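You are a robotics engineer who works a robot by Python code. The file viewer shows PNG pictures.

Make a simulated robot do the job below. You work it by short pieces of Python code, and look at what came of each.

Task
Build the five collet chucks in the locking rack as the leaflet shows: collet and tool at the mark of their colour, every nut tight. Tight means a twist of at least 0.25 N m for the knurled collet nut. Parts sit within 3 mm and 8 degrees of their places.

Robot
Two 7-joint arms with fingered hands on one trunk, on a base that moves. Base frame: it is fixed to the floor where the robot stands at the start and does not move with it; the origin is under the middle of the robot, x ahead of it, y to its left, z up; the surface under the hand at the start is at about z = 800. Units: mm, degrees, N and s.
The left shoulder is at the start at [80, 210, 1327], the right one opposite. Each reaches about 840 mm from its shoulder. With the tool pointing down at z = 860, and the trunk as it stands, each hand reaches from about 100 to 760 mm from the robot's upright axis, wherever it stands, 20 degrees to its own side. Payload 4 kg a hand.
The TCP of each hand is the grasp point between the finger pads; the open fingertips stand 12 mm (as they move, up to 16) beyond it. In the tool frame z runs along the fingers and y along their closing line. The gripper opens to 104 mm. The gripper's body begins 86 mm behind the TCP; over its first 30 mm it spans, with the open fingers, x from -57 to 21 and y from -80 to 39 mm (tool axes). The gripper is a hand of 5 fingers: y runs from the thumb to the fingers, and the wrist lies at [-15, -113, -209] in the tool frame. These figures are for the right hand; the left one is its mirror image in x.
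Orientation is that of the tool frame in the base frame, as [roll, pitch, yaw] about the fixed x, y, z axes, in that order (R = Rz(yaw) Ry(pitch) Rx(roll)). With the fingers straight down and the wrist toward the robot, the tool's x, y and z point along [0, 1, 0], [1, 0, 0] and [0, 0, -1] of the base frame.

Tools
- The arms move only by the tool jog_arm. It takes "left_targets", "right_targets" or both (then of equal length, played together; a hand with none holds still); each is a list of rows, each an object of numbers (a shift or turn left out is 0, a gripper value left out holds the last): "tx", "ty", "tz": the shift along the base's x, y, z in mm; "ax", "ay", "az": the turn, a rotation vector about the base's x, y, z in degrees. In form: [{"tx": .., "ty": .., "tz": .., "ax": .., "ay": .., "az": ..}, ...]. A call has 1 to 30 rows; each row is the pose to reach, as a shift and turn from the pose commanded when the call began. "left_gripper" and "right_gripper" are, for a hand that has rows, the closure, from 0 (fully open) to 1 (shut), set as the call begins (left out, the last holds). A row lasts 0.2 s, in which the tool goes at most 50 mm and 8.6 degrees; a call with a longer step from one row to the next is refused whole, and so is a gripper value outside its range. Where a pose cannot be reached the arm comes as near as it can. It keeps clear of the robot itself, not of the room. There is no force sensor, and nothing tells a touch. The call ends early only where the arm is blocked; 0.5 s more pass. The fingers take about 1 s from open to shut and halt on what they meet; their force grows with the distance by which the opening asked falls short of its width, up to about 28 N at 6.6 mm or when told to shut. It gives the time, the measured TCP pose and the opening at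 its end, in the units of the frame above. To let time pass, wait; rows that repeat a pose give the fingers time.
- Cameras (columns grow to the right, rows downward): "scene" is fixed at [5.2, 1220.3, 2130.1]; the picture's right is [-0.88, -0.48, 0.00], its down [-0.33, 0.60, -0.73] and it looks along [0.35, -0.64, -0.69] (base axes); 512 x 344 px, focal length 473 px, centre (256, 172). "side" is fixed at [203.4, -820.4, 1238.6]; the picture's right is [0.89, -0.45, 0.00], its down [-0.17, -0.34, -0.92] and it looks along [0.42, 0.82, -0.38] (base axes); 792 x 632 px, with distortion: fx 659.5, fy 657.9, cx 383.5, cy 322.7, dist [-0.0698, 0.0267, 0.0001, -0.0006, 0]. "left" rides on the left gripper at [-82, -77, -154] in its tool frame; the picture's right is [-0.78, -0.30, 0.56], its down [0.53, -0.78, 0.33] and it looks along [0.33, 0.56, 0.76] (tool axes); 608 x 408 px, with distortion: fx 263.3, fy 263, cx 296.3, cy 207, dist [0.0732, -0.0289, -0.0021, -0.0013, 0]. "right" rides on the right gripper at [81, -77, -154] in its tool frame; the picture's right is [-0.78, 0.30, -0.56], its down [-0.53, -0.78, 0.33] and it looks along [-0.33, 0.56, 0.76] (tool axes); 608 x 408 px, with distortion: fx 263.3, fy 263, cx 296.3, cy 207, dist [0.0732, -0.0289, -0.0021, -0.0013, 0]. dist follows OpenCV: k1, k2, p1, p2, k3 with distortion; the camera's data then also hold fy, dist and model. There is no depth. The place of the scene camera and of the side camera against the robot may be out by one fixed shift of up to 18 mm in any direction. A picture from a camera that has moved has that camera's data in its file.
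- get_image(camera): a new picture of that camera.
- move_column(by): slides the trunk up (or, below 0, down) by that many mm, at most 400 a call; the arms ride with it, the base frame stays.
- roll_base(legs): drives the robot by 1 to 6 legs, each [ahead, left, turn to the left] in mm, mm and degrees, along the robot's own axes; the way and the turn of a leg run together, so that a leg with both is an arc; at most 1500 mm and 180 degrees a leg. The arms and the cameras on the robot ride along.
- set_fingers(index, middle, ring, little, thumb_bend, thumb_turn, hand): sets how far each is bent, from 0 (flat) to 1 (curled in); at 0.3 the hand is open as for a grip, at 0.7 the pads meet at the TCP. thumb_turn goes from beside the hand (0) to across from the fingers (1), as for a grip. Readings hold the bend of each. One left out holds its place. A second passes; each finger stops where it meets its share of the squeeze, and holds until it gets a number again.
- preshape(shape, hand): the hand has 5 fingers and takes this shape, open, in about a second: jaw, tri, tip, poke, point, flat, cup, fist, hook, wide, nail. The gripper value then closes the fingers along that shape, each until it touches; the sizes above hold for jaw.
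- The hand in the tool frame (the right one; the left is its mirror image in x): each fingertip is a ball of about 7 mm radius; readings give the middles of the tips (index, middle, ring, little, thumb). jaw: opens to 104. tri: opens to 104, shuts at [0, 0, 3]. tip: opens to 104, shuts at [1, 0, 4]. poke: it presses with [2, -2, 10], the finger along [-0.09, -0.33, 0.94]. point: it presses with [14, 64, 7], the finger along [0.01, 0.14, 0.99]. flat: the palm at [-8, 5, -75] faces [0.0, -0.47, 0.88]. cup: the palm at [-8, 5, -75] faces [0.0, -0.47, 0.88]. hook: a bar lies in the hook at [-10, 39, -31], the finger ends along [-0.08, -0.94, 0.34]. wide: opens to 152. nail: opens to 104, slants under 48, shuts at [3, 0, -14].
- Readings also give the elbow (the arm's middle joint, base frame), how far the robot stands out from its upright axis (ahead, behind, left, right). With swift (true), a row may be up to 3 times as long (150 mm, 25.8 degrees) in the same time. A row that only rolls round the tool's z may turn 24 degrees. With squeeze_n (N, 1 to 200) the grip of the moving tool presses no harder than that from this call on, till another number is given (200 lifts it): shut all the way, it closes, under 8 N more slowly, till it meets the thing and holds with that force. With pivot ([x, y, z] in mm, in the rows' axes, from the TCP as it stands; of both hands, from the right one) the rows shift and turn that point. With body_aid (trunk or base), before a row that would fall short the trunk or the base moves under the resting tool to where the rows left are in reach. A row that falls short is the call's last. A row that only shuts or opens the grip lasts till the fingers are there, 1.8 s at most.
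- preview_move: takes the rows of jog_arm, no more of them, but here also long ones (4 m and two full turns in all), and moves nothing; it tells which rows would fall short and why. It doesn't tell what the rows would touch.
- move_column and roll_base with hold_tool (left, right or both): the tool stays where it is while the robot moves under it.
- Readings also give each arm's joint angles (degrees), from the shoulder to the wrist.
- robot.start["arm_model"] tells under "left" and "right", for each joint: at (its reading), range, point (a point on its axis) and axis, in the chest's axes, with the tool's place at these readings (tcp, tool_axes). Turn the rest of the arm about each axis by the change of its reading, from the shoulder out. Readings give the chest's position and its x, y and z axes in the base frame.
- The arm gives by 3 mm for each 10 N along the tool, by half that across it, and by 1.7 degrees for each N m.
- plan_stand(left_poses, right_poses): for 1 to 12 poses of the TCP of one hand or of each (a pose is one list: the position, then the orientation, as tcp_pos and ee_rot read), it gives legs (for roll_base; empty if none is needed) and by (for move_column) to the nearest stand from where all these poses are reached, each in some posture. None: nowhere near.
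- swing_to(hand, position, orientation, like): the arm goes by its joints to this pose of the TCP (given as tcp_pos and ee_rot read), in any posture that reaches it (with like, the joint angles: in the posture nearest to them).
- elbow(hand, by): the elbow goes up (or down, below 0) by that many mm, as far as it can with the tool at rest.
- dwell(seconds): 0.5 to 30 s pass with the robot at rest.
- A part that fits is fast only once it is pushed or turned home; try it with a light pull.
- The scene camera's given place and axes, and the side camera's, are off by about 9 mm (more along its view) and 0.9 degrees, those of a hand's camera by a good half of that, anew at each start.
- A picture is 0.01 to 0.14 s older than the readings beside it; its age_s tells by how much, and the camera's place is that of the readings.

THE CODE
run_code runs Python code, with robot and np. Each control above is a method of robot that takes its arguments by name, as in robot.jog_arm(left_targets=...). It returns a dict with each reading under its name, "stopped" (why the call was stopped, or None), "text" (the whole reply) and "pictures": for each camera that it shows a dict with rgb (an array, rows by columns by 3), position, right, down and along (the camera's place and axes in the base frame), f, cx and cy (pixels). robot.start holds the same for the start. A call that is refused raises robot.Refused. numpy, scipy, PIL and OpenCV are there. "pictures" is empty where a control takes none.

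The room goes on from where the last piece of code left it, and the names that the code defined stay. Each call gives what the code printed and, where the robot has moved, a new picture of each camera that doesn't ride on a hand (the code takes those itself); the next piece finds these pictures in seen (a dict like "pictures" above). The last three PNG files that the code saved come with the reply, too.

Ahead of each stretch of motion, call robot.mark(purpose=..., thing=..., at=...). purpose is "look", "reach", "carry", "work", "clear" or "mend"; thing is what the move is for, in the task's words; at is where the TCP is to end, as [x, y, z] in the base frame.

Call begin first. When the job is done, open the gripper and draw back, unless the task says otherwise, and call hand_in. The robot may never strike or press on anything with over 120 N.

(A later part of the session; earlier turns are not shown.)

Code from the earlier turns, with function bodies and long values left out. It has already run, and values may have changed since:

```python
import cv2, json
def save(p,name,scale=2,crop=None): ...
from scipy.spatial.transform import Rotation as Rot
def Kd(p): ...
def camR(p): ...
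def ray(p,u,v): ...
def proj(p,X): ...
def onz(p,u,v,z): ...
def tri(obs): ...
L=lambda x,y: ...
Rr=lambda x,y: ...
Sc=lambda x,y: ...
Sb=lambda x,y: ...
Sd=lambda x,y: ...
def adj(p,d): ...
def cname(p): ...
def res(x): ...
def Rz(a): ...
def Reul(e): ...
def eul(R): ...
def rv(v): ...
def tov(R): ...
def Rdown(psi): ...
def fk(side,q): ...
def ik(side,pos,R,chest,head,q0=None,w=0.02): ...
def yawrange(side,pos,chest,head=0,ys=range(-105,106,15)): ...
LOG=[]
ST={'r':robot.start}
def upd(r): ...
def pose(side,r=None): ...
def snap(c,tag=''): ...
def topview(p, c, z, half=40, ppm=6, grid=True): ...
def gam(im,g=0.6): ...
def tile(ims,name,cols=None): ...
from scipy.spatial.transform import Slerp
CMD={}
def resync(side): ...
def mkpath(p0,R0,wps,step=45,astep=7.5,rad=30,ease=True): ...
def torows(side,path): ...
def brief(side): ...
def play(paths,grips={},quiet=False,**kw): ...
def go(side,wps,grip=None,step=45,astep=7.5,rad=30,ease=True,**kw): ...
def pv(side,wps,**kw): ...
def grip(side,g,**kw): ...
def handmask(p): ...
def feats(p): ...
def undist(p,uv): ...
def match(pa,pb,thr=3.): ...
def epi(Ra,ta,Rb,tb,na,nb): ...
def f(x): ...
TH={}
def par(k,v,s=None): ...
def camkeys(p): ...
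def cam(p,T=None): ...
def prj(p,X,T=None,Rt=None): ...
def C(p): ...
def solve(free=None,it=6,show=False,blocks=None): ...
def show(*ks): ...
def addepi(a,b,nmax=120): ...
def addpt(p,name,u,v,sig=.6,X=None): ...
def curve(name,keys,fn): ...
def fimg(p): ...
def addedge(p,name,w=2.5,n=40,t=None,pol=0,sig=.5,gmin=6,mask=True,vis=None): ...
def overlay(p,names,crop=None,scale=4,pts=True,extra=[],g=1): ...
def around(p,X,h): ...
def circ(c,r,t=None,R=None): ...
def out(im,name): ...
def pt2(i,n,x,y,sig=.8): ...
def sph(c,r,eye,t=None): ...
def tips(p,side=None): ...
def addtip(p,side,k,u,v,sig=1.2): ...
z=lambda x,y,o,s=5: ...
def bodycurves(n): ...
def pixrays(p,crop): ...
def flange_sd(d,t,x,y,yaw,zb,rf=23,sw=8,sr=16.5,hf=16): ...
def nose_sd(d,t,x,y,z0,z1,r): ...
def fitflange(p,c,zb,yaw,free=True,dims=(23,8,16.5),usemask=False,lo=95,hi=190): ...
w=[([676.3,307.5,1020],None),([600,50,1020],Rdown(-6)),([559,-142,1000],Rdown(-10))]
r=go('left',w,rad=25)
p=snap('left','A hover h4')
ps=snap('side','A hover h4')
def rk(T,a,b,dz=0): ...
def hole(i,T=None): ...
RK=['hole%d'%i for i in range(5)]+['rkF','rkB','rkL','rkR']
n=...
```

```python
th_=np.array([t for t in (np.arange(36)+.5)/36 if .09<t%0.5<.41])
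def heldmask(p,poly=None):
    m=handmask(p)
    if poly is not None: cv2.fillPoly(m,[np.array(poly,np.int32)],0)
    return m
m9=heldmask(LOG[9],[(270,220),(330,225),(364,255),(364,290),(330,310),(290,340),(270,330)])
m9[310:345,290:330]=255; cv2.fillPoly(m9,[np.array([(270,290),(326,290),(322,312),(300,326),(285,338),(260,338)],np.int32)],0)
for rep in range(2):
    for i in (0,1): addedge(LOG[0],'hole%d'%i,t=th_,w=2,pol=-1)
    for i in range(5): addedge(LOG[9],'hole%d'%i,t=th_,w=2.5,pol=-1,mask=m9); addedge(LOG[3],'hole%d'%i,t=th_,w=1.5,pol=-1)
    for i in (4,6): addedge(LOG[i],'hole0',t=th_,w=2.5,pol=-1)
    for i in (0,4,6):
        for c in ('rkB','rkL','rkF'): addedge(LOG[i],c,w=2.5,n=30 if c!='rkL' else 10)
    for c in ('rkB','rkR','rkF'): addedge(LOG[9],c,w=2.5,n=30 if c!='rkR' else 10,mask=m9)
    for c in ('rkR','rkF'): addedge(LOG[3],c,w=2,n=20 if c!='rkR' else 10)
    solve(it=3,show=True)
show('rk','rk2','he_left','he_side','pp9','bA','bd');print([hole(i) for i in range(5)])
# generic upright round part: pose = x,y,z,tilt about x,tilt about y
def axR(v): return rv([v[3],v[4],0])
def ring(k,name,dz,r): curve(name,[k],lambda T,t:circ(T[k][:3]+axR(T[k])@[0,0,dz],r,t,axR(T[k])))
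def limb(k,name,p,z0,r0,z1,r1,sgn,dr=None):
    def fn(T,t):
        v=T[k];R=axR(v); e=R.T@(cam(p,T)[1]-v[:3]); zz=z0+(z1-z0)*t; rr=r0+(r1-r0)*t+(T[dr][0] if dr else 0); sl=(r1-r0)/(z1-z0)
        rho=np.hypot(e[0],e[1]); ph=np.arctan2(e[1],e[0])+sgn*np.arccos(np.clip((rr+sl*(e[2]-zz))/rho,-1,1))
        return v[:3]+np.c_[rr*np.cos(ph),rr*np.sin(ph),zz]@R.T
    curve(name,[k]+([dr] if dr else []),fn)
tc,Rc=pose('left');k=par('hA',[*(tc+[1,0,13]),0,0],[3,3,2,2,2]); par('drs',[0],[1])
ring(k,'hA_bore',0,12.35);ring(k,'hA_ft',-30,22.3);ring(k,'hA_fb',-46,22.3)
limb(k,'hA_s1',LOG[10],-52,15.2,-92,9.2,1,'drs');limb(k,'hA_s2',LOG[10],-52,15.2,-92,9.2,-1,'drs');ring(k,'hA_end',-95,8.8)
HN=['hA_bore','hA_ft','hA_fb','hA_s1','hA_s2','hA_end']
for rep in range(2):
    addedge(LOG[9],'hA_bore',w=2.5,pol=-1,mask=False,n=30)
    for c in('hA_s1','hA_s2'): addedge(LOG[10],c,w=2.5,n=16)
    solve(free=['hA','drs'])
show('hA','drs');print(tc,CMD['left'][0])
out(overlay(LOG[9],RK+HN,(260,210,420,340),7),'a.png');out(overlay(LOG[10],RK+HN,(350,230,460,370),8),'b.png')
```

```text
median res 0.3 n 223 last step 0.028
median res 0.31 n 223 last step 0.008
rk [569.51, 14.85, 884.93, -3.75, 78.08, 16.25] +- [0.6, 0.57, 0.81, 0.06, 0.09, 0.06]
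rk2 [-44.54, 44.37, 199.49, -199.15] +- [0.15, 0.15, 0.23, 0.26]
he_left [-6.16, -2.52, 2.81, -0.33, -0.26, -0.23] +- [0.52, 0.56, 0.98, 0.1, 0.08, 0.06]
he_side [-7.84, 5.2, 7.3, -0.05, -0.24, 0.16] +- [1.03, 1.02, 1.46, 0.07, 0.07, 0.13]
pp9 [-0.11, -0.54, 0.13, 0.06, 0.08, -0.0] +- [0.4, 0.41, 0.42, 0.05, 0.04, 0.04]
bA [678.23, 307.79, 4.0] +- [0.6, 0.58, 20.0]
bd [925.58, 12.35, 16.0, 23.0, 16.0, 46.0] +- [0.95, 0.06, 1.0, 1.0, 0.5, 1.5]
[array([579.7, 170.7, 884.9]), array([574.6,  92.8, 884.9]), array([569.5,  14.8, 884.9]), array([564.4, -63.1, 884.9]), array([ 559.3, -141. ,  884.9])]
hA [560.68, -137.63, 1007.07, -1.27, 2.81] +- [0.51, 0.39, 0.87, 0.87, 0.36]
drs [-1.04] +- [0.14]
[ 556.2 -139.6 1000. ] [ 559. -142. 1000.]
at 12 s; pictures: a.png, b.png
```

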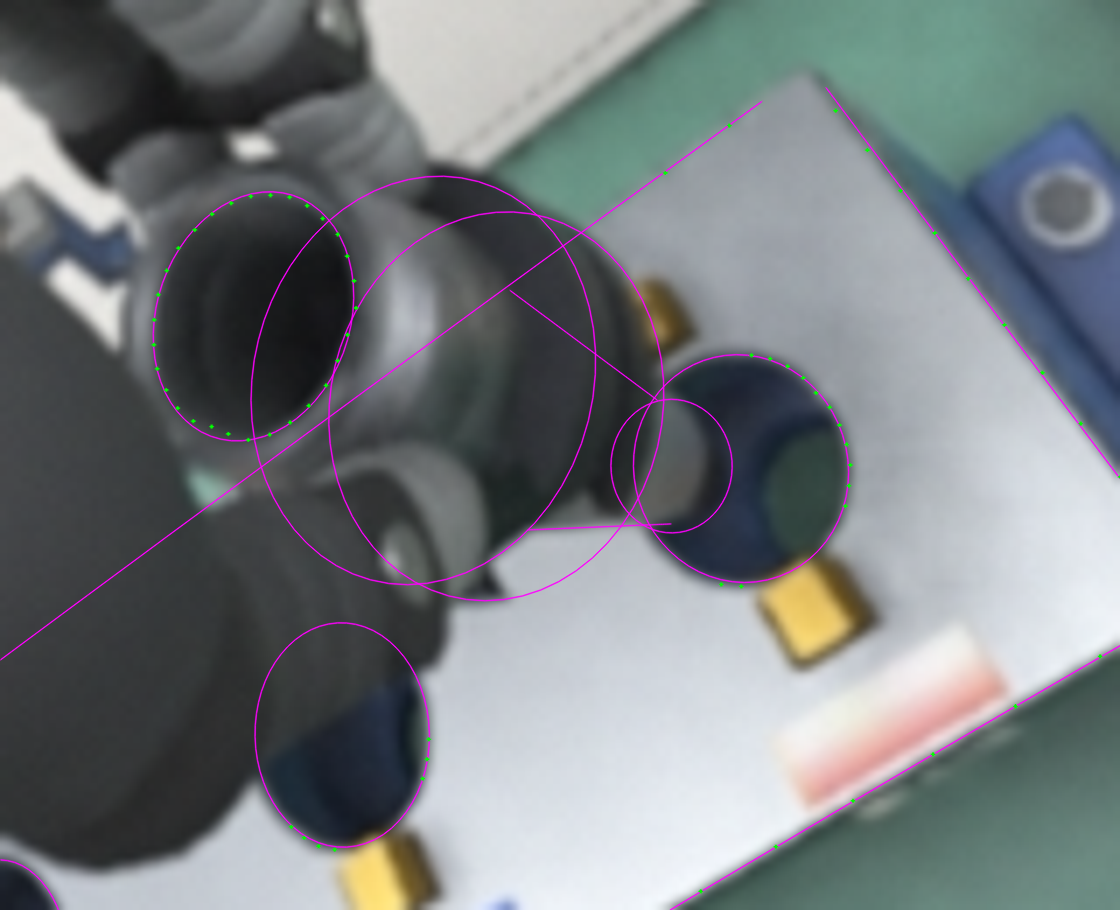

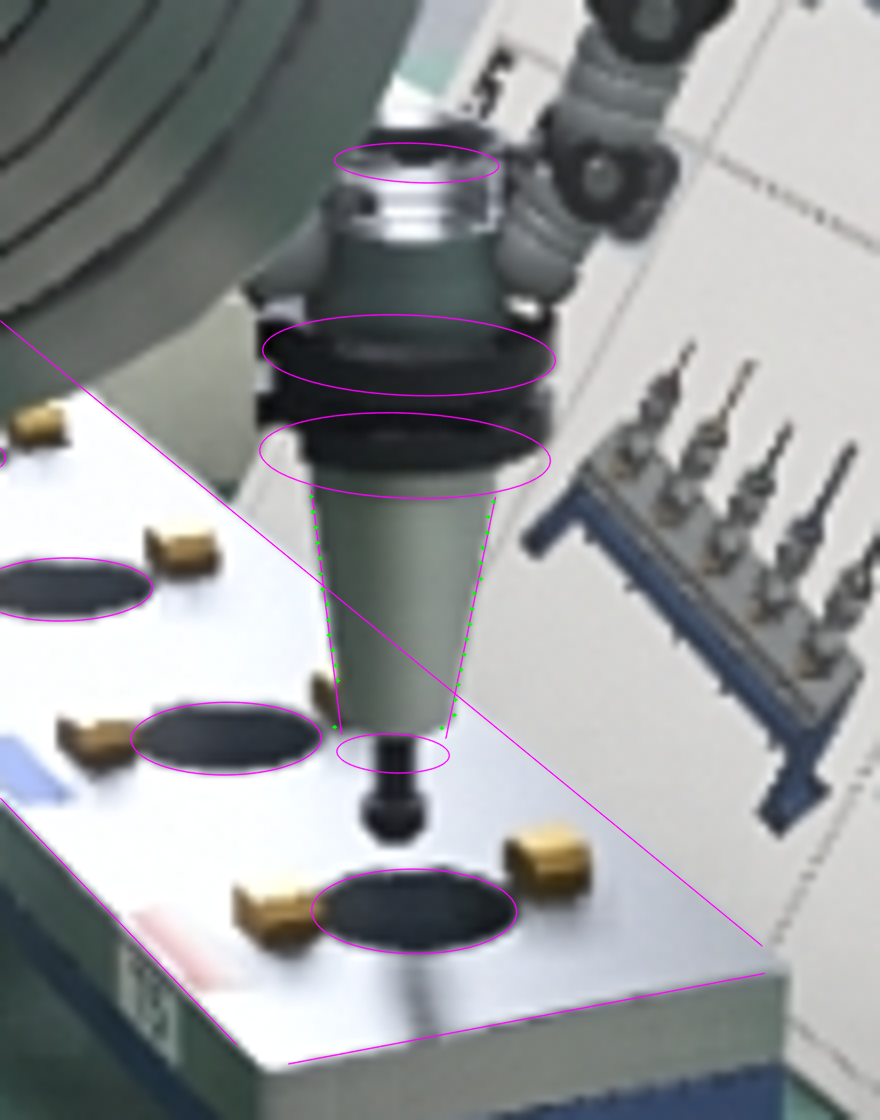

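```python
def facing(c,lim=.3,sign=1):
    def v(X,e,t):
        a=X[:,:2]-np.array(c())[:2]; b=e[:2]-np.array(c())[:2]
        return sign*(a@b)/np.linalg.norm(a,axis=1)/np.linalg.norm(b)>lim
    return v
TH['hA'][:]=[558,-140,1011.5,0,2]
par('rb9',[12.35],[.6]);curve('hA_bore',['hA','rb9'],lambda T,t:circ(T['hA'][:3],T['rb9'][0],t,axR(T['hA'])))
for rep in range(3):
    addedge(LOG[9],'hA_bore',w=2.5,pol=-1,mask=False,n=30,sig=1)
    for c in('hA_s1','hA_s2'): addedge(LOG[10],c,w=2.5,n=16)
    addedge(LOG[10],'hA_fb',w=2.5,t=np.linspace(.6,.85,14),pol=-1)
    addedge(LOG[9],'hA_fb',w=2.5,t=np.linspace(.72,.84,8),mask=False)
    addedge(LOG[9],'hA_ft',w=2.5,t=np.linspace(.85,.93,6),mask=False)
    addedge(LOG[9],'hA_end',w=3,t=np.linspace(.55,.85,10),mask=False)
    solve(free=['hA','drs','rb9'])
show('hA','drs','rb9');print(tc,CMD['left'][0])
out(overlay(LOG[9],HN,(260,210,420,340),7,g=.6),'a.png');out(overlay(LOG[10],HN,(350,230,460,370),8,g=.7),'b.png')
```

```text
hA [557.89, -139.99, 1012.11, 0.85, 0.21] +- [0.23, 0.2, 0.21, 0.16, 0.18]
drs [-0.34] +- [0.12]
rb9 [11.56] +- [0.14]
[ 556.2 -139.6 1000. ] [ 559. -142. 1000.]
at 12 s; pictures: a.png, b.png
```

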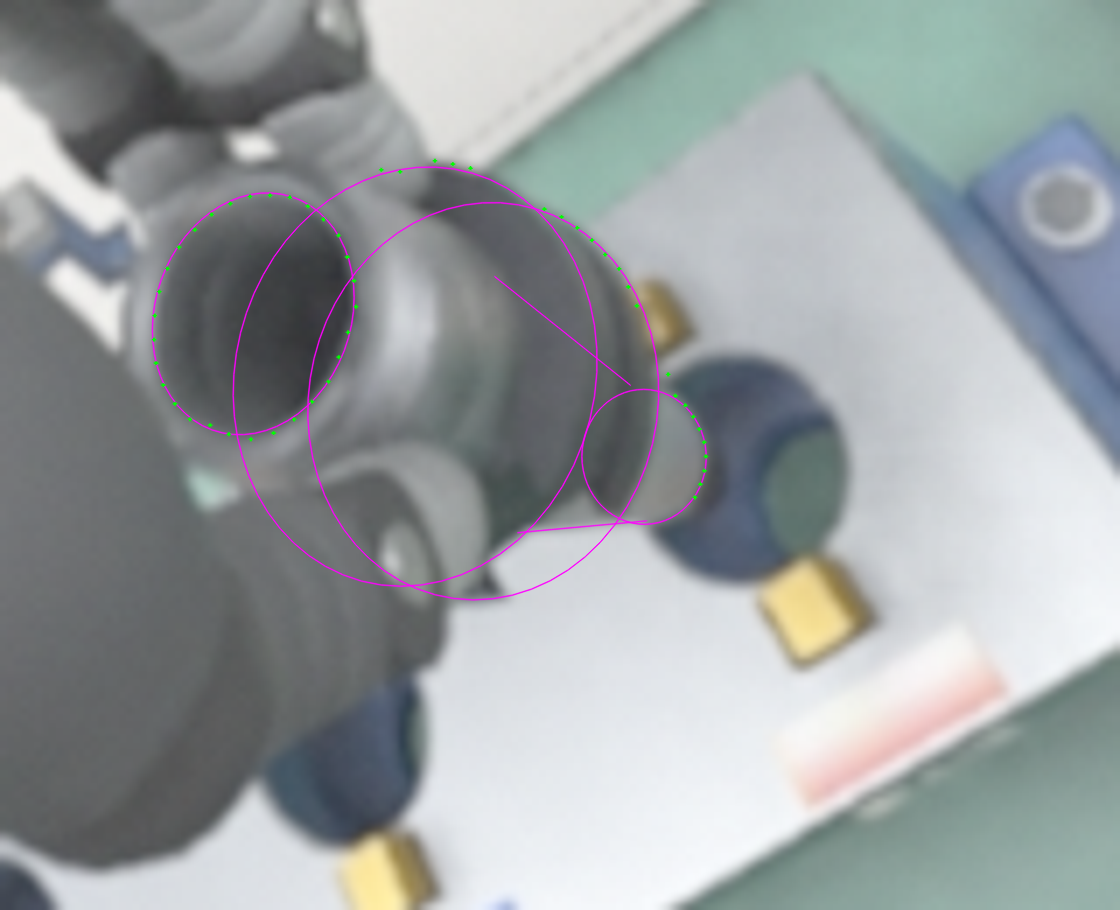

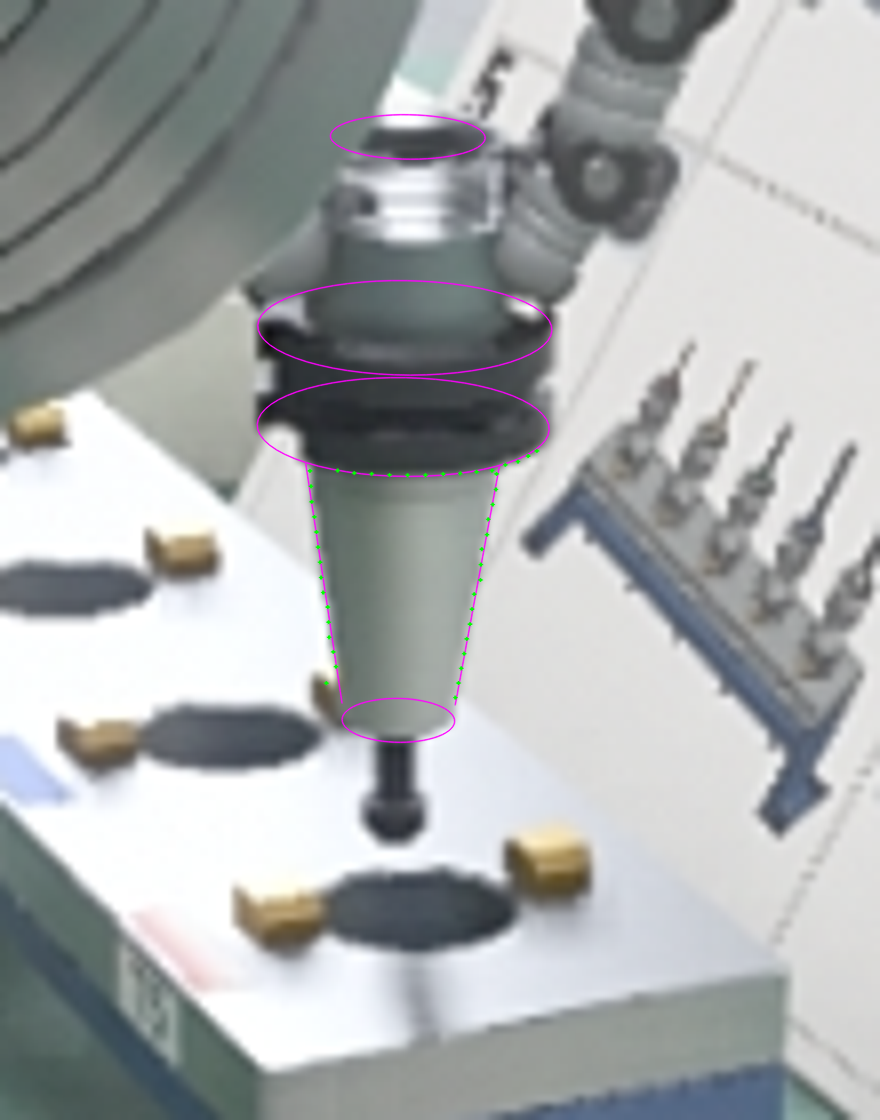

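```python
def bp(p,x,y,o,s,z_): return onz(C(p),o[0]+x/s-.5,o[1]+y/s-.5,z_)
def slotang(p,pts,o,s,c):
    q=[bp(p,x,y,o,s,c[2]) for x,y in pts]; an=[np.degrees(np.arctan2(*(a-c)[1::-1]))%360-180 for a in q]
    print('corners',np.round(an,1),'radii',[round(np.linalg.norm((a-c)[:2]),1) for a in q],'slot',np.mean(an).round(1))
v=TH['hA'];c=v[:3]+axR(v)@[0,0,-46]
slotang(LOG[9],[(510,600),(612,522)],(260,210),7,c)
cA=np.array([*TH['bA'][:2],TH['bd'][0]-46])
slotang(LOG[7],[(670,740),(768,675)],(220,170),6,cA)
slotang(LOG[6],[(660,778),(795,695)],(300,230),10,cA)
def keyboxes(i):
    o=[]
    for s_ in(-1,1):
        for dz in(0,7): o.append(rk(TH,s_*np.array([18.5,29,29,18.5,18.5]),(2-i)*TH['rk'][4]+np.array([-6,-6,6,6,-6]),dz))
    return o
out(overlay(LOG[9],[],(320,235,410,325),10,extra=keyboxes(4)),'a.png')
out(overlay(LOG[0],[],(520,115,590,180),12,extra=keyboxes(1)),'b.png')
```

```text
corners [-22.5  15.4] radii [np.float64(22.7), np.float64(21.9)] slot -3.6
corners [-11.   28.1] radii [np.float64(22.6), np.float64(23.4)] slot 8.6
corners [-13.7  27.4] radii [np.float64(22.4), np.float64(22.6)] slot 6.8
at 12 s; pictures: a.png, b.png
```

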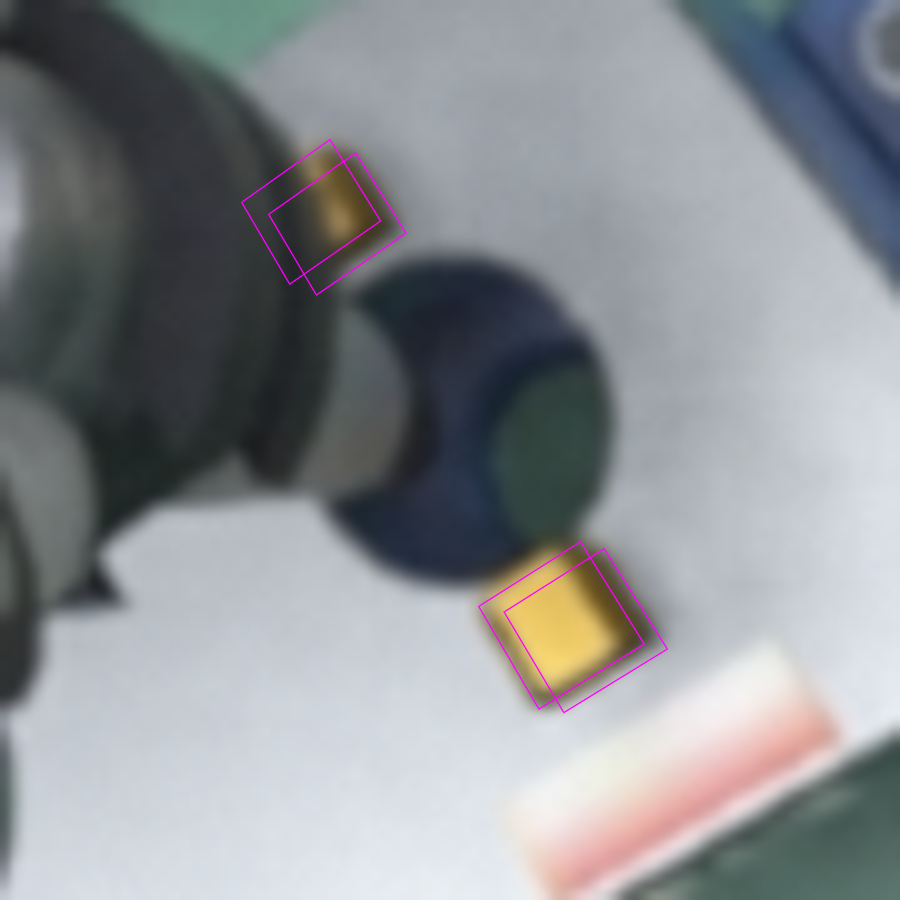

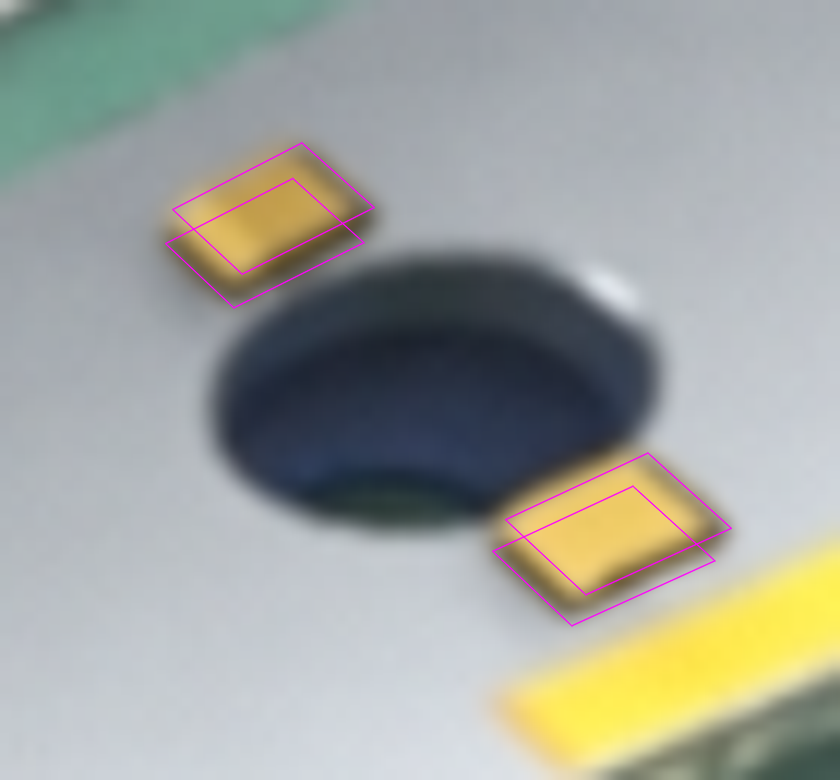

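```python
def path2(side,segs):
    # segs: list of (wps, step, astep) chained without easing in between
    p,R=CMD[side]; out_=[]
    for wps,step,astep in segs:
        q=mkpath(p,R,wps,step,astep,25,False); out_+=q; p,R=q[-1]
    return out_
x,y=560.5,-143.5
r=play({'left':path2('left',[([([x,y,985],None)],15,7),([([x,y,937],None)],24,7),([([x,y,918],None)],7,7)])});print(r['left_fingertips'])
p=snap('left','A in');ps=snap('side','A in');print(p['id'],ps['id'])
def bodyat(c,z_):
    return [circ([*c[:2],z_+46],12.3),circ([*c[:2],z_+16],22.4),circ([*c[:2],z_],22.4)]
tile([overlay(p,[],(250,190,390,330),5,extra=bodyat(hole(4),884.9),g=.7),overlay(ps,[],(360,280,447,367),8,extra=bodyat(hole(4),884.9),g=.7)],'a.png')
```

```text
left t 14.1 pos [ 557.8 -143.3  920.6] rot [179.9, 0.1, 80.0] err [-2.7  0.2  2.6] [-0.1 -0.1  0. ] open 20.5 elbow [358.1, 166.7, 1045.2] q [-31.4, 22.7, -39.3, 85.1, -17.8, -83.8, 59.7]
[[-8.1, 17.2, 4.0], [10.3, 19.4, 4.0], [24.7, -5.0, -66.3], [37.4, -5.5, -69.4], [0.7, -19.3, 2.4]]
11 12
at 14 s; pictures: scene, side, a.png
```

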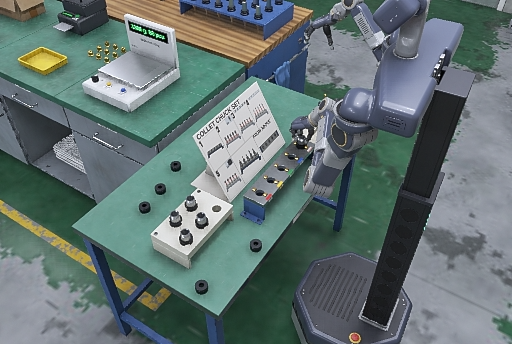

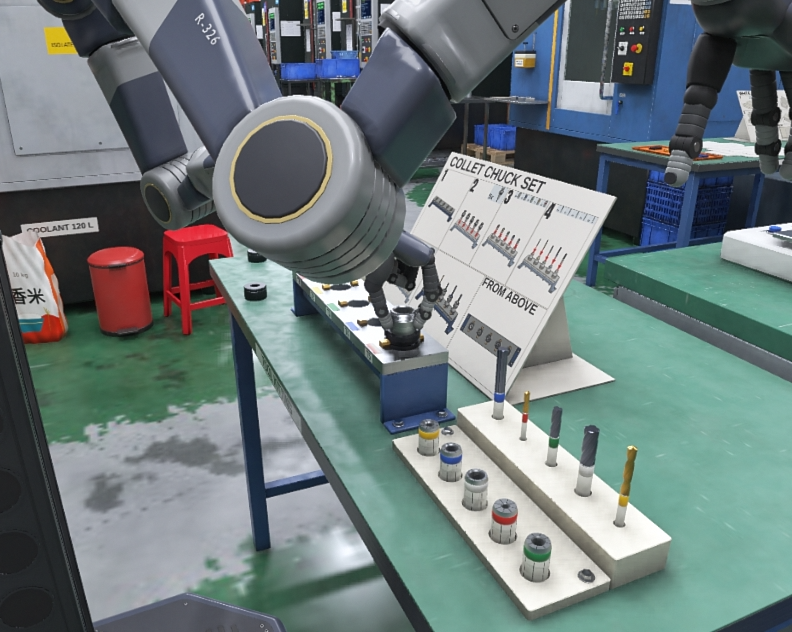

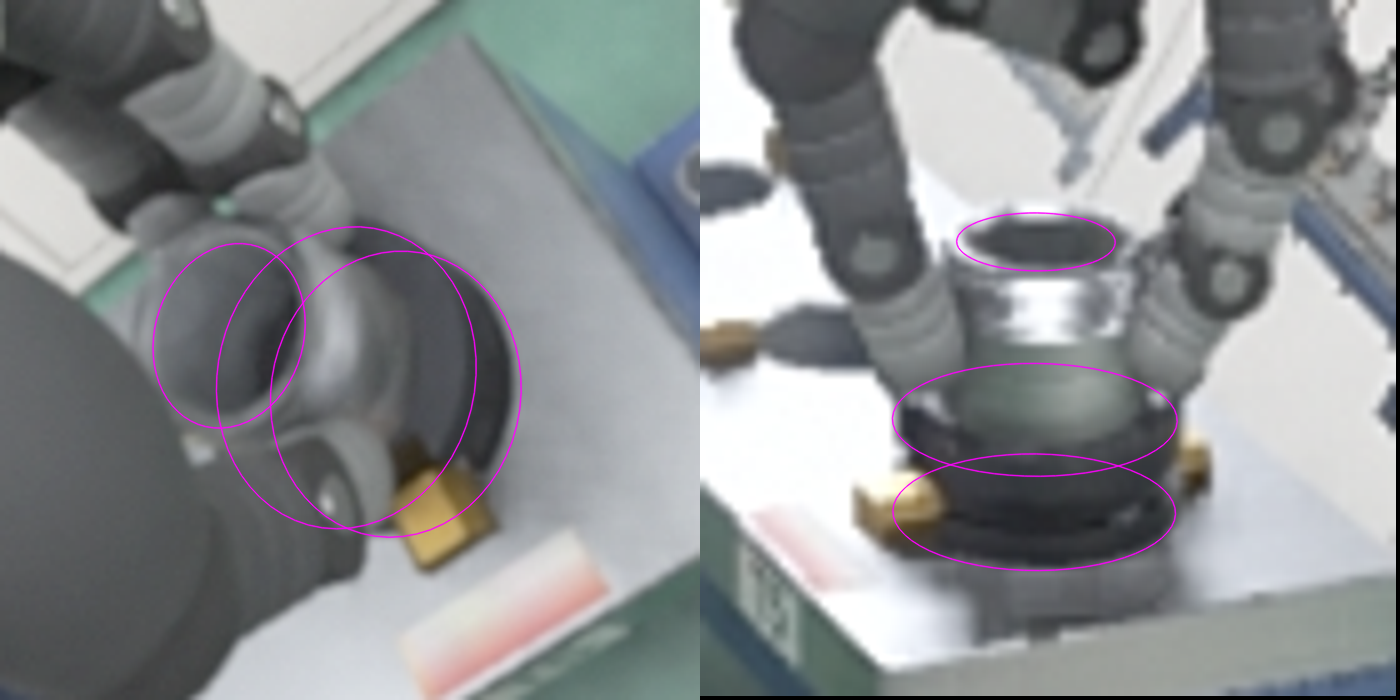

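```python
for i in (0,4,6,7,9,11):
    d=LOG[i]['rd'];print(i,d['robot x, y, heading'],d['chest position'],d['chest axes'])
robot.mark(purpose='clear',thing='chuck body',at=[560,-143,975])
grip('left',0.45,quiet=True)
robot.mark(purpose='reach',thing='chuck body',at=[760,344,912])
w=[([560.5,-143.5,985],None),([640,200,1000],Rdown(20)),([759.5,344,975],Rdown(40))]
pv('left',w)
r=go('left',w,rad=30)
p=snap('left','D hover');ps=snap('side','');print(p['id'],ps['id'])
save(p,'l.png')
out(overlay(ps,[],(360,280,447,367),8,extra=bodyat(hole(4),884.9),g=.7),'a.png')
```

```text
0 [-0.4, -1.2, 0.1] [3.2, -0.8, 1326.3] [[1.0, 0.0, -0.0023], [0.0, 1.0, 0.0006], [0.0023, -0.0006, 1.0]]
4 [185.9, -1.7, 0.3] [191.4, -1.0, 1328.2] [[1.0, 0.0014, -0.0029], [-0.0014, 1.0, 0.0006], [0.0029, -0.0006, 1.0]]
6 [185.8, -1.7, 0.3] [189.5, -0.9, 1327.2] [[1.0, 0.0014, -0.0021], [-0.0014, 1.0, 0.0007], [0.0021, -0.0007, 1.0]]
7 [185.8, -1.7, 0.3] [189.3, -0.9, 1327.2] [[1.0, 0.0014, -0.002], [-0.0014, 1.0, 0.0008], [0.002, -0.0008, 1.0]]
9 [185.7, -1.7, 0.3] [190.5, -2.2, 1326.4] [[1.0, 0.0014, -0.0023], [-0.0014, 1.0, 0.0017], [0.0023, -0.0017, 1.0]]
11 [185.8, -1.7, 0.3] [190.4, -2.2, 1326.4] [[1.0, 0.0014, -0.0022], [-0.0014, 1.0, 0.0017], [0.0022, -0.0017, 1.0]]
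every row is in reach
left fingertips at the last pose, as now bent (base frame): [[791.0, 361.0, 972.0], [779.0, 374.0, 972.0], [736.0, 359.0, 1033.0], [727.0, 367.0, 1038.0], [729.0, 321.0, 973.0]]
left t 19.5 pos [758.  344.6 975.7] rot [179.8, -0.2, 130.0] err [-1.5  0.6  0.7] [ 0.3 -0.  -0. ] open 57.8 elbow [388.8, 247.8, 1056.0] q [16.1, 28.9, -8.1, 83.4, -15.1, -80.1, 30.3]
13 14
at 19 s; pictures: scene, side, l.png, a.png
```

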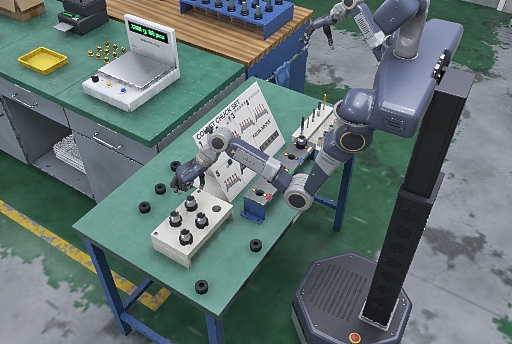

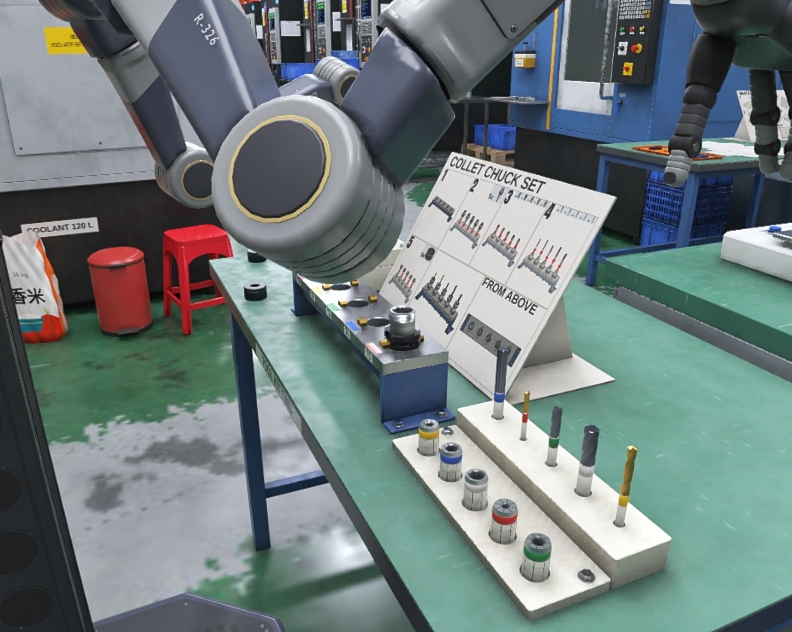

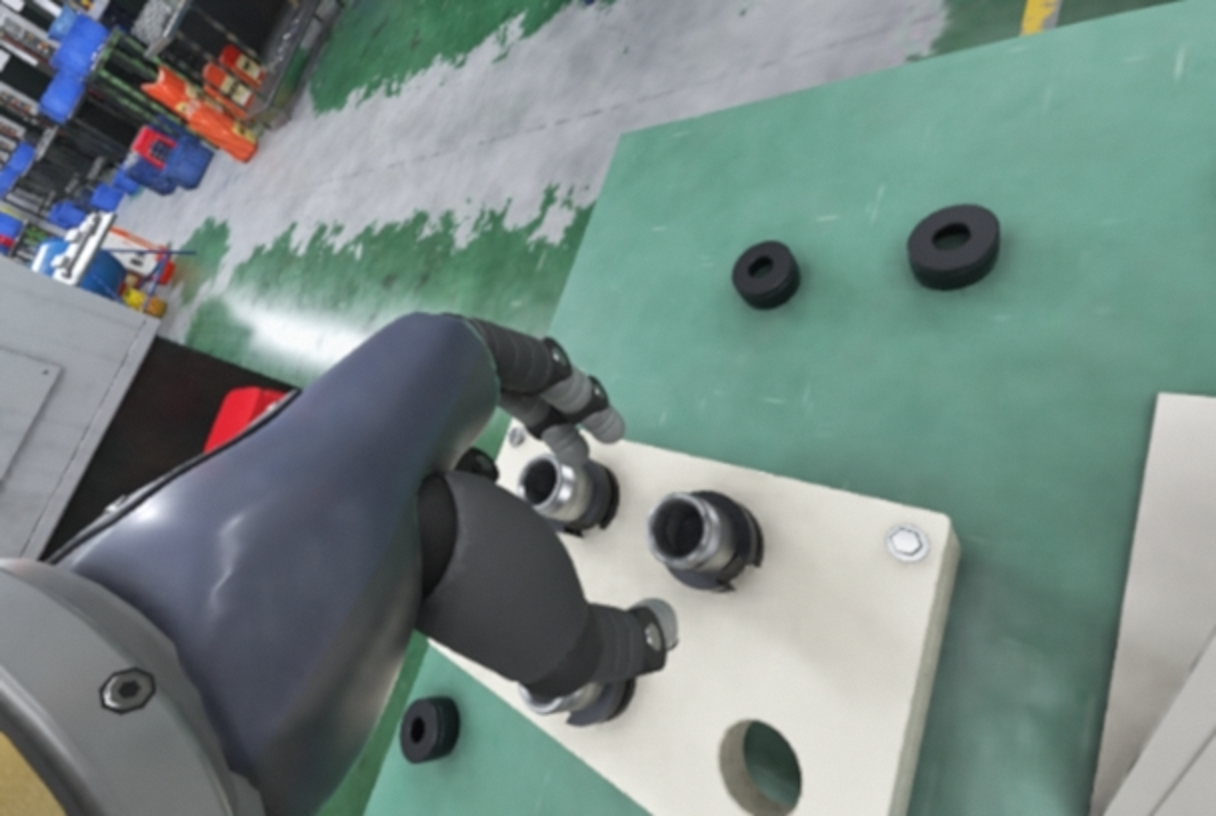

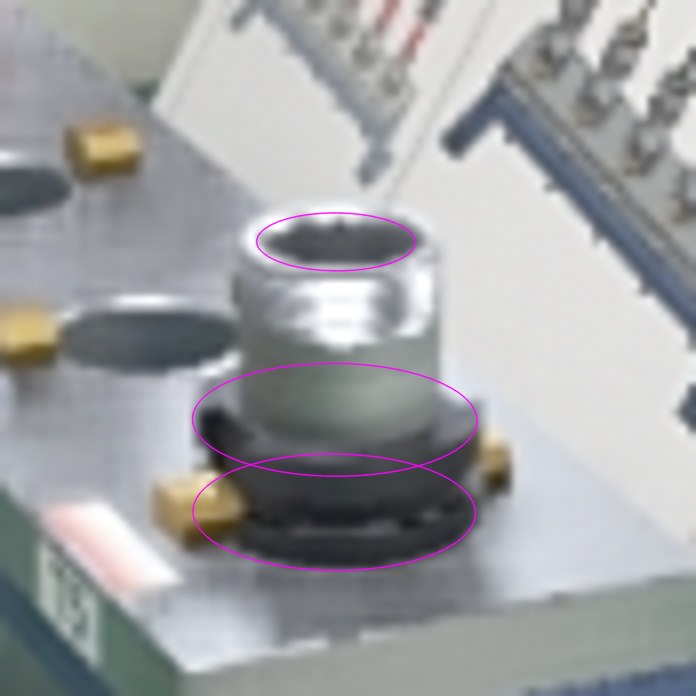

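```python
p=LOG[13]
for b in (0,4,6,7): print(addepi(13,b))
for n,x,y in [('n4',951,236),('n5',760,265),('n2',415,728),('standBR',947,515)]: pt2(13,n,x,y)
for rep in range(2):
    for n in 'DE': addedge(p,'b%s_bore'%n,w=2,n=24,pol=-1,mask=False)
    solve(it=3,show=True)
show('he_left','pp13','bd','bD','bE','rk')
ims=[]
for n,a in (('D',57),('E',30)):
    k='b'+n; x,im=fitflange(p,TH[k][:2],TH['bd'][0]-46,a,dims=(22.5,7.8,18.2),lo=70,hi=160); print(n,x);ims.append(im)
tile(ims,'a.png')
out(overlay(p,['b'+n+s for n in 'DE' for s in('_bore','_ft','_fb')],(250,210,400,310),8),'b.png')
```

```text
0
0
16
20
median res 0.32 n 236 last step 0.248
median res 0.32 n 236 last step 0.009
he_left [-6.31, -2.5, 2.8, -0.33, -0.24, -0.22] +- [0.48, 0.42, 0.82, 0.07, 0.07, 0.06]
pp13 [-0.05, 0.01, 0.21, 0.0, -0.01, -0.06] +- [0.4, 0.36, 0.41, 0.05, 0.05, 0.05]
bd [925.29, 12.44, 16.0, 23.0, 16.0, 46.0] +- [0.79, 0.05, 1.0, 1.0, 0.5, 1.5]
bD [761.01, 345.21, 50.0] +- [0.51, 0.51, 20.0]
bE [766.56, 430.02, 32.0] +- [0.54, 0.58, 20.0]
rk [569.49, 14.87, 884.88, -3.76, 78.07, 16.26] +- [0.51, 0.48, 0.69, 0.06, 0.09, 0.06]
D [761.  345.2  56.   22.6   7. ]
E [766.3 430.4  34.7  23.2   6.7]
at 19 s; pictures: a.png, b.png
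```

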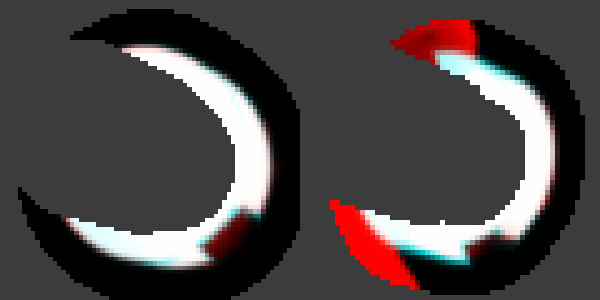

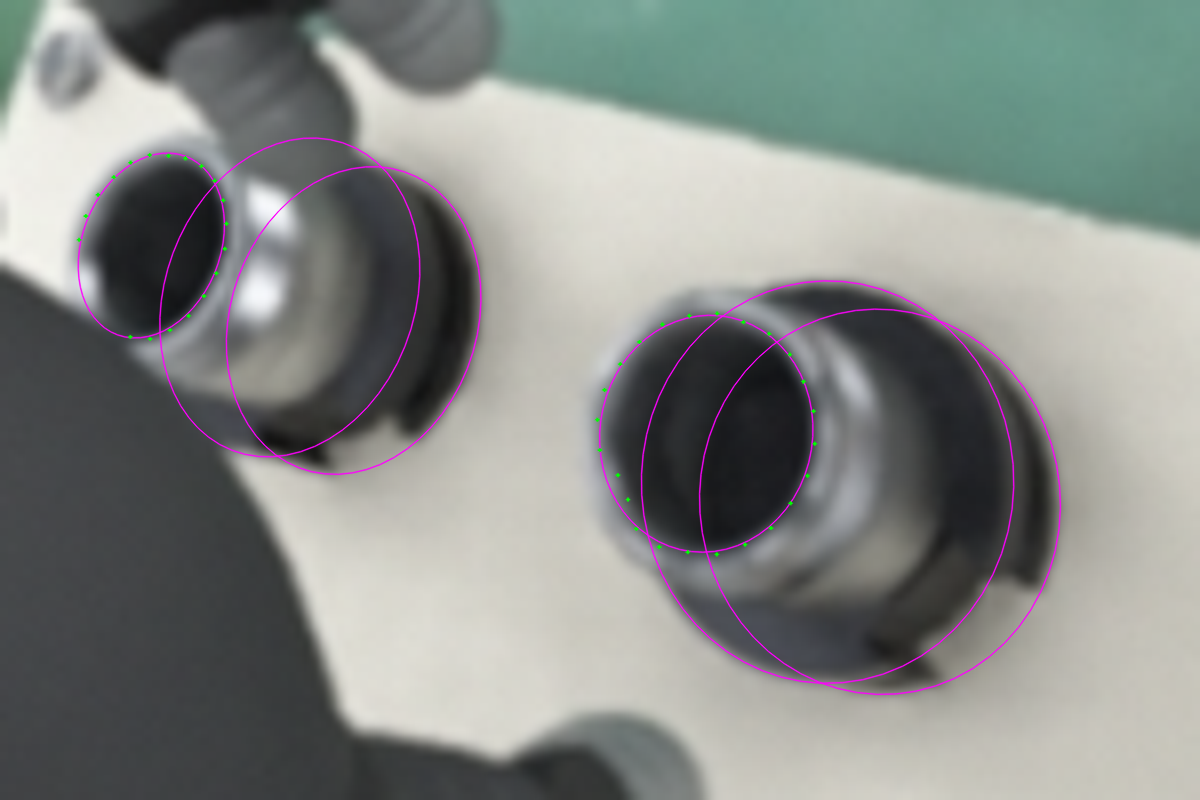

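```python
def mount(side):
    a=[];b=[]
    for p in LOG:
        if p['cam']==side:
            t,R=pose(side,p['rd']);a.append(R.T@(p['position']-t));b.append(R.T@camR(p))
    return np.mean(a,0),Rot.from_matrix(np.array(b)).mean().as_matrix(),np.std(a,0)
print(mount('left'))
def tcpest(p):
    side=p['cam']; m,Rm,_=mount(side)
    if side=='right' and sum(q['cam']=='right' for q in LOG)<8: m=mount('left')[0]*[-1,1,1]
    e=TH.get('pp%d'%p['id'],np.zeros(6)); R=rv(e[3:])@camR(p)@Rm.T; t=p['position']+e[:3]-R@m
    t2,R2=pose(side,p['rd']); return (t+t2)/2,R
def offs(p): return tcpest(p)[0]-CMD[p['cam']][0]
print(tcpest(LOG[13])[0],offs(LOG[13]))
def grasp_body(n,psi,p):
    R=Rdown(psi); t=np.array([*TH['b'+n][:2],912.3])-1.3*R[:,1]-offs(p)
    go('left',[(t+[0,0,35],R),(t,R)],step=30)
    r=grip('left',1.0);print(r['left_fingertips'])
    return t
def carry_body(t,i,psi,via,zl=1015):
    R=Rdown(psi); h=hole(i); e=np.array([h[0],h[1],1003])-1.5*R[:,1]+[2.5,-1,0]
    robot.mark(purpose='carry',thing='chuck body',at=[h[0],h[1],919])
    R0=CMD['left'][1]; Rm=Slerp([0,1],Rot.from_matrix(np.array([R0,R])))(.45).as_matrix()
    r=go('left',[([t[0],t[1],zl],None),(via,Rm),(e,R)],rad=20);print(r['left_fingertips'])
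    return snap('left','hover%d'%i),snap('side','hover%d'%i)
t=grasp_body('D',40,LOG[13])
pg=snap('left','D shut')
if 17<ST['r']['left_opening']<26:
    p,ps=carry_body(t,3,40-56.7-3.75,[635,180,1015]);print(p['id'],ps['id'])
    tile([overlay(p,RK,(250,200,410,340),5,g=.7),overlay(ps,RK,(325,215,435,355),5,g=.7)],'a.png')
```

```text
(array([ -81.1,  -77.4, -153.2]), array([[-0.8,  0.5,  0.3],
       [-0.3, -0.8,  0.6],
       [ 0.6,  0.3,  0.8]]), array([0.6, 0.9, 0.7]))
[757.2 344.  976. ] [-2.3 -0.   1. ]
left t 20.5 pos [760.5 344.1 913. ] rot [179.9, -0.2, 129.9] err [-1.9 -0.3  1.7] [ 0.2  0.1 -0.1] open 57.8 elbow [373.6, 243.7, 1048.8] q [15.9, 25.6, -8.1, 75.3, -16.5, -69.1, 33.8]
left t 22.6 pos [760.7 343.9 913.2] rot [179.8, -0.2, 129.9] err [-1.7 -0.5  1.9] [ 0.3 -0.  -0.1] open 19.1 elbow [371.4, 243.5, 1046.9] q [15.9, 25.6, -8.1, 75.4, -16.5, -69.1, 33.8]
[[-8.0, 16.7, 3.6], [10.4, 17.0, 4.2], [24.8, -6.9, -59.7], [35.9, -7.6, -64.8], [0.3, -21.4, 3.0]]
left t 26.1 pos [ 563.   -63.1 1004.2] rot [179.9, 0.0, 69.5] err [-2.5  0.4  1.2] [-0.  -0.1 -0. ] open 17.1 elbow [340.2, 202.3, 1034.3] q [-16.7, 16.7, -37.2, 110.0, -10.4, -92.0, 31.7]
[[-11.3, 13.7, 4.9], [9.0, 18.6, 4.4], [24.6, -3.6, -65.0], [36.8, -5.8, -71.8], [3.1, -19.8, 1.8]]
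16 17
at 26 s; pictures: scene, side, a.png
```

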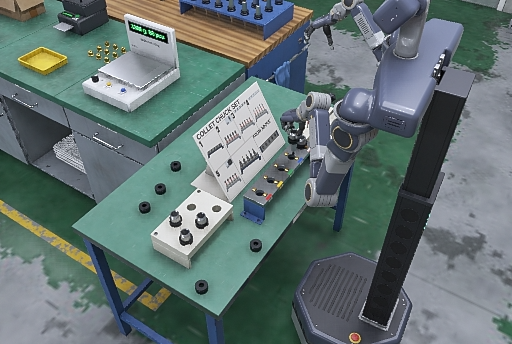

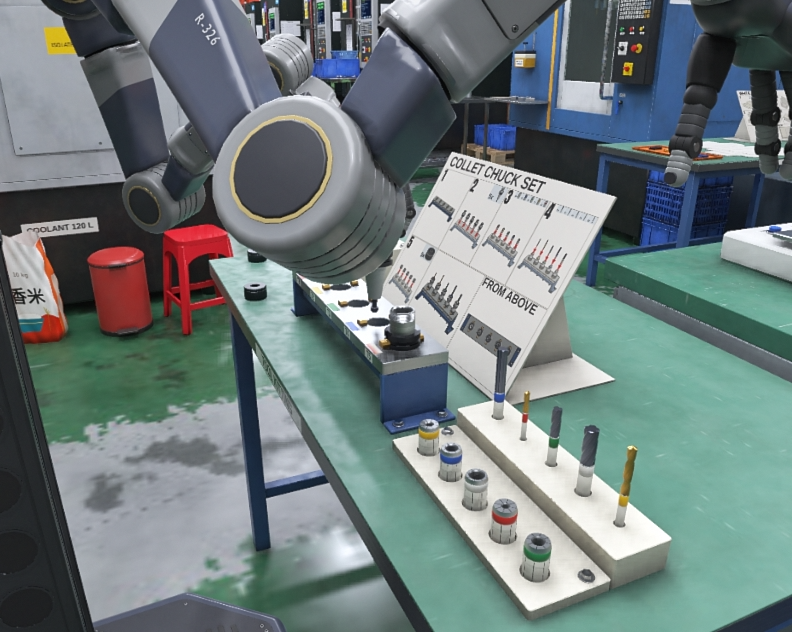

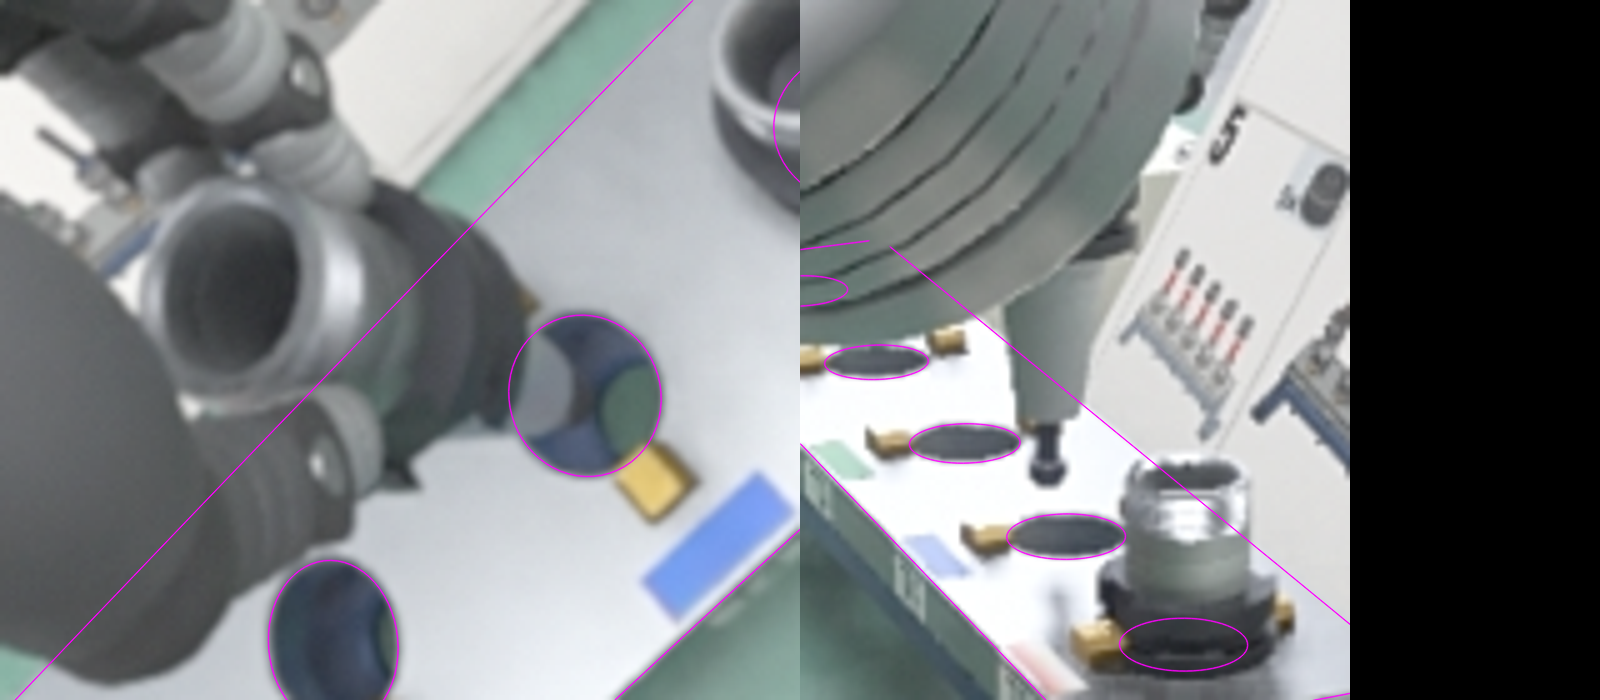

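```python
def fitheld(k,p,ps,i,init=None,tilt0=(0,0),side_ok=True):
    tc,Rc=tcpest(p); TH.pop(k,None); par(k,[*(tc+1.2*Rc[:,1]+[0,0,12.3] if init is None else init),*tilt0],[3,3,1,3,3]); rb=par(k+'rb',[11.7],[.4])
    curve(k+'_bore',[k,rb],lambda T,t:circ(T[k][:3],T[rb][0],t,axR(T[k])))
    ring(k,k+'_ft',-30,22.4);ring(k,k+'_fb',-46,22.4);ring(k,k+'_end',-95,8.8)
    limb(k,k+'_s1',ps,-60,13.7,-92,9.0,1);limb(k,k+'_s2',ps,-60,13.7,-92,9.0,-1)
    e=cam(p)[1]-tc; a0=np.arctan2(e[1],e[0])/2/np.pi
    for rep in range(3):
        w=3.5 if rep==0 else 2
        addedge(p,k+'_bore',w=w,pol=-1,mask=False,n=30,sig=1)
        addedge(p,k+'_fb',w=w,t=a0+np.linspace(.10,.22,8),mask=False)
        addedge(p,k+'_end',w=w,t=a0+np.linspace(-.08,.15,10),mask=False)
        if side_ok:
            for c in('_s1','_s2'): addedge(ps,k+c,w=w,n=16)
        solve(free=[k,rb])
    v=TH[k]; c=v[:3]+axR(v)@[0,0,-46]; print('held',v,'flange bottom',c,'hole',hole(i),'tcp',tc)
    N=[k+s for s in('_bore','_ft','_fb','_end','_s1','_s2')]
    a=prj(ps,c)[0]
    tile([overlay(p,N[:4],(270,215,390,325),8,g=.6),overlay(ps,N,(a[0]-35,a[1]-45,a[0]+35,a[1]+65),8,g=.7)],'a.png')
    return c
p,ps=LOG[16],LOG[17]
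for i in (1,2,3): addedge(p,'hole%d'%i,t=th_,w=2,pol=-1,mask=m9)
solve(free=['pp16']);show('pp16')
c=fitheld('hD',p,ps,3)
```

```text
pp16 [0.03, 0.17, 0.12, 0.02, -0.0, 0.05] +- [0.3, 0.27, 0.34, 0.05, 0.05, 0.05]
held [ 562.7  -61.3 1016.2   -0.6    1.7] flange bottom [561.4 -61.9 970.2] hole [564.4 -63.  884.9] tcp [ 562.7  -62.9 1004.7]
at 26 s; pictures: a.png
```

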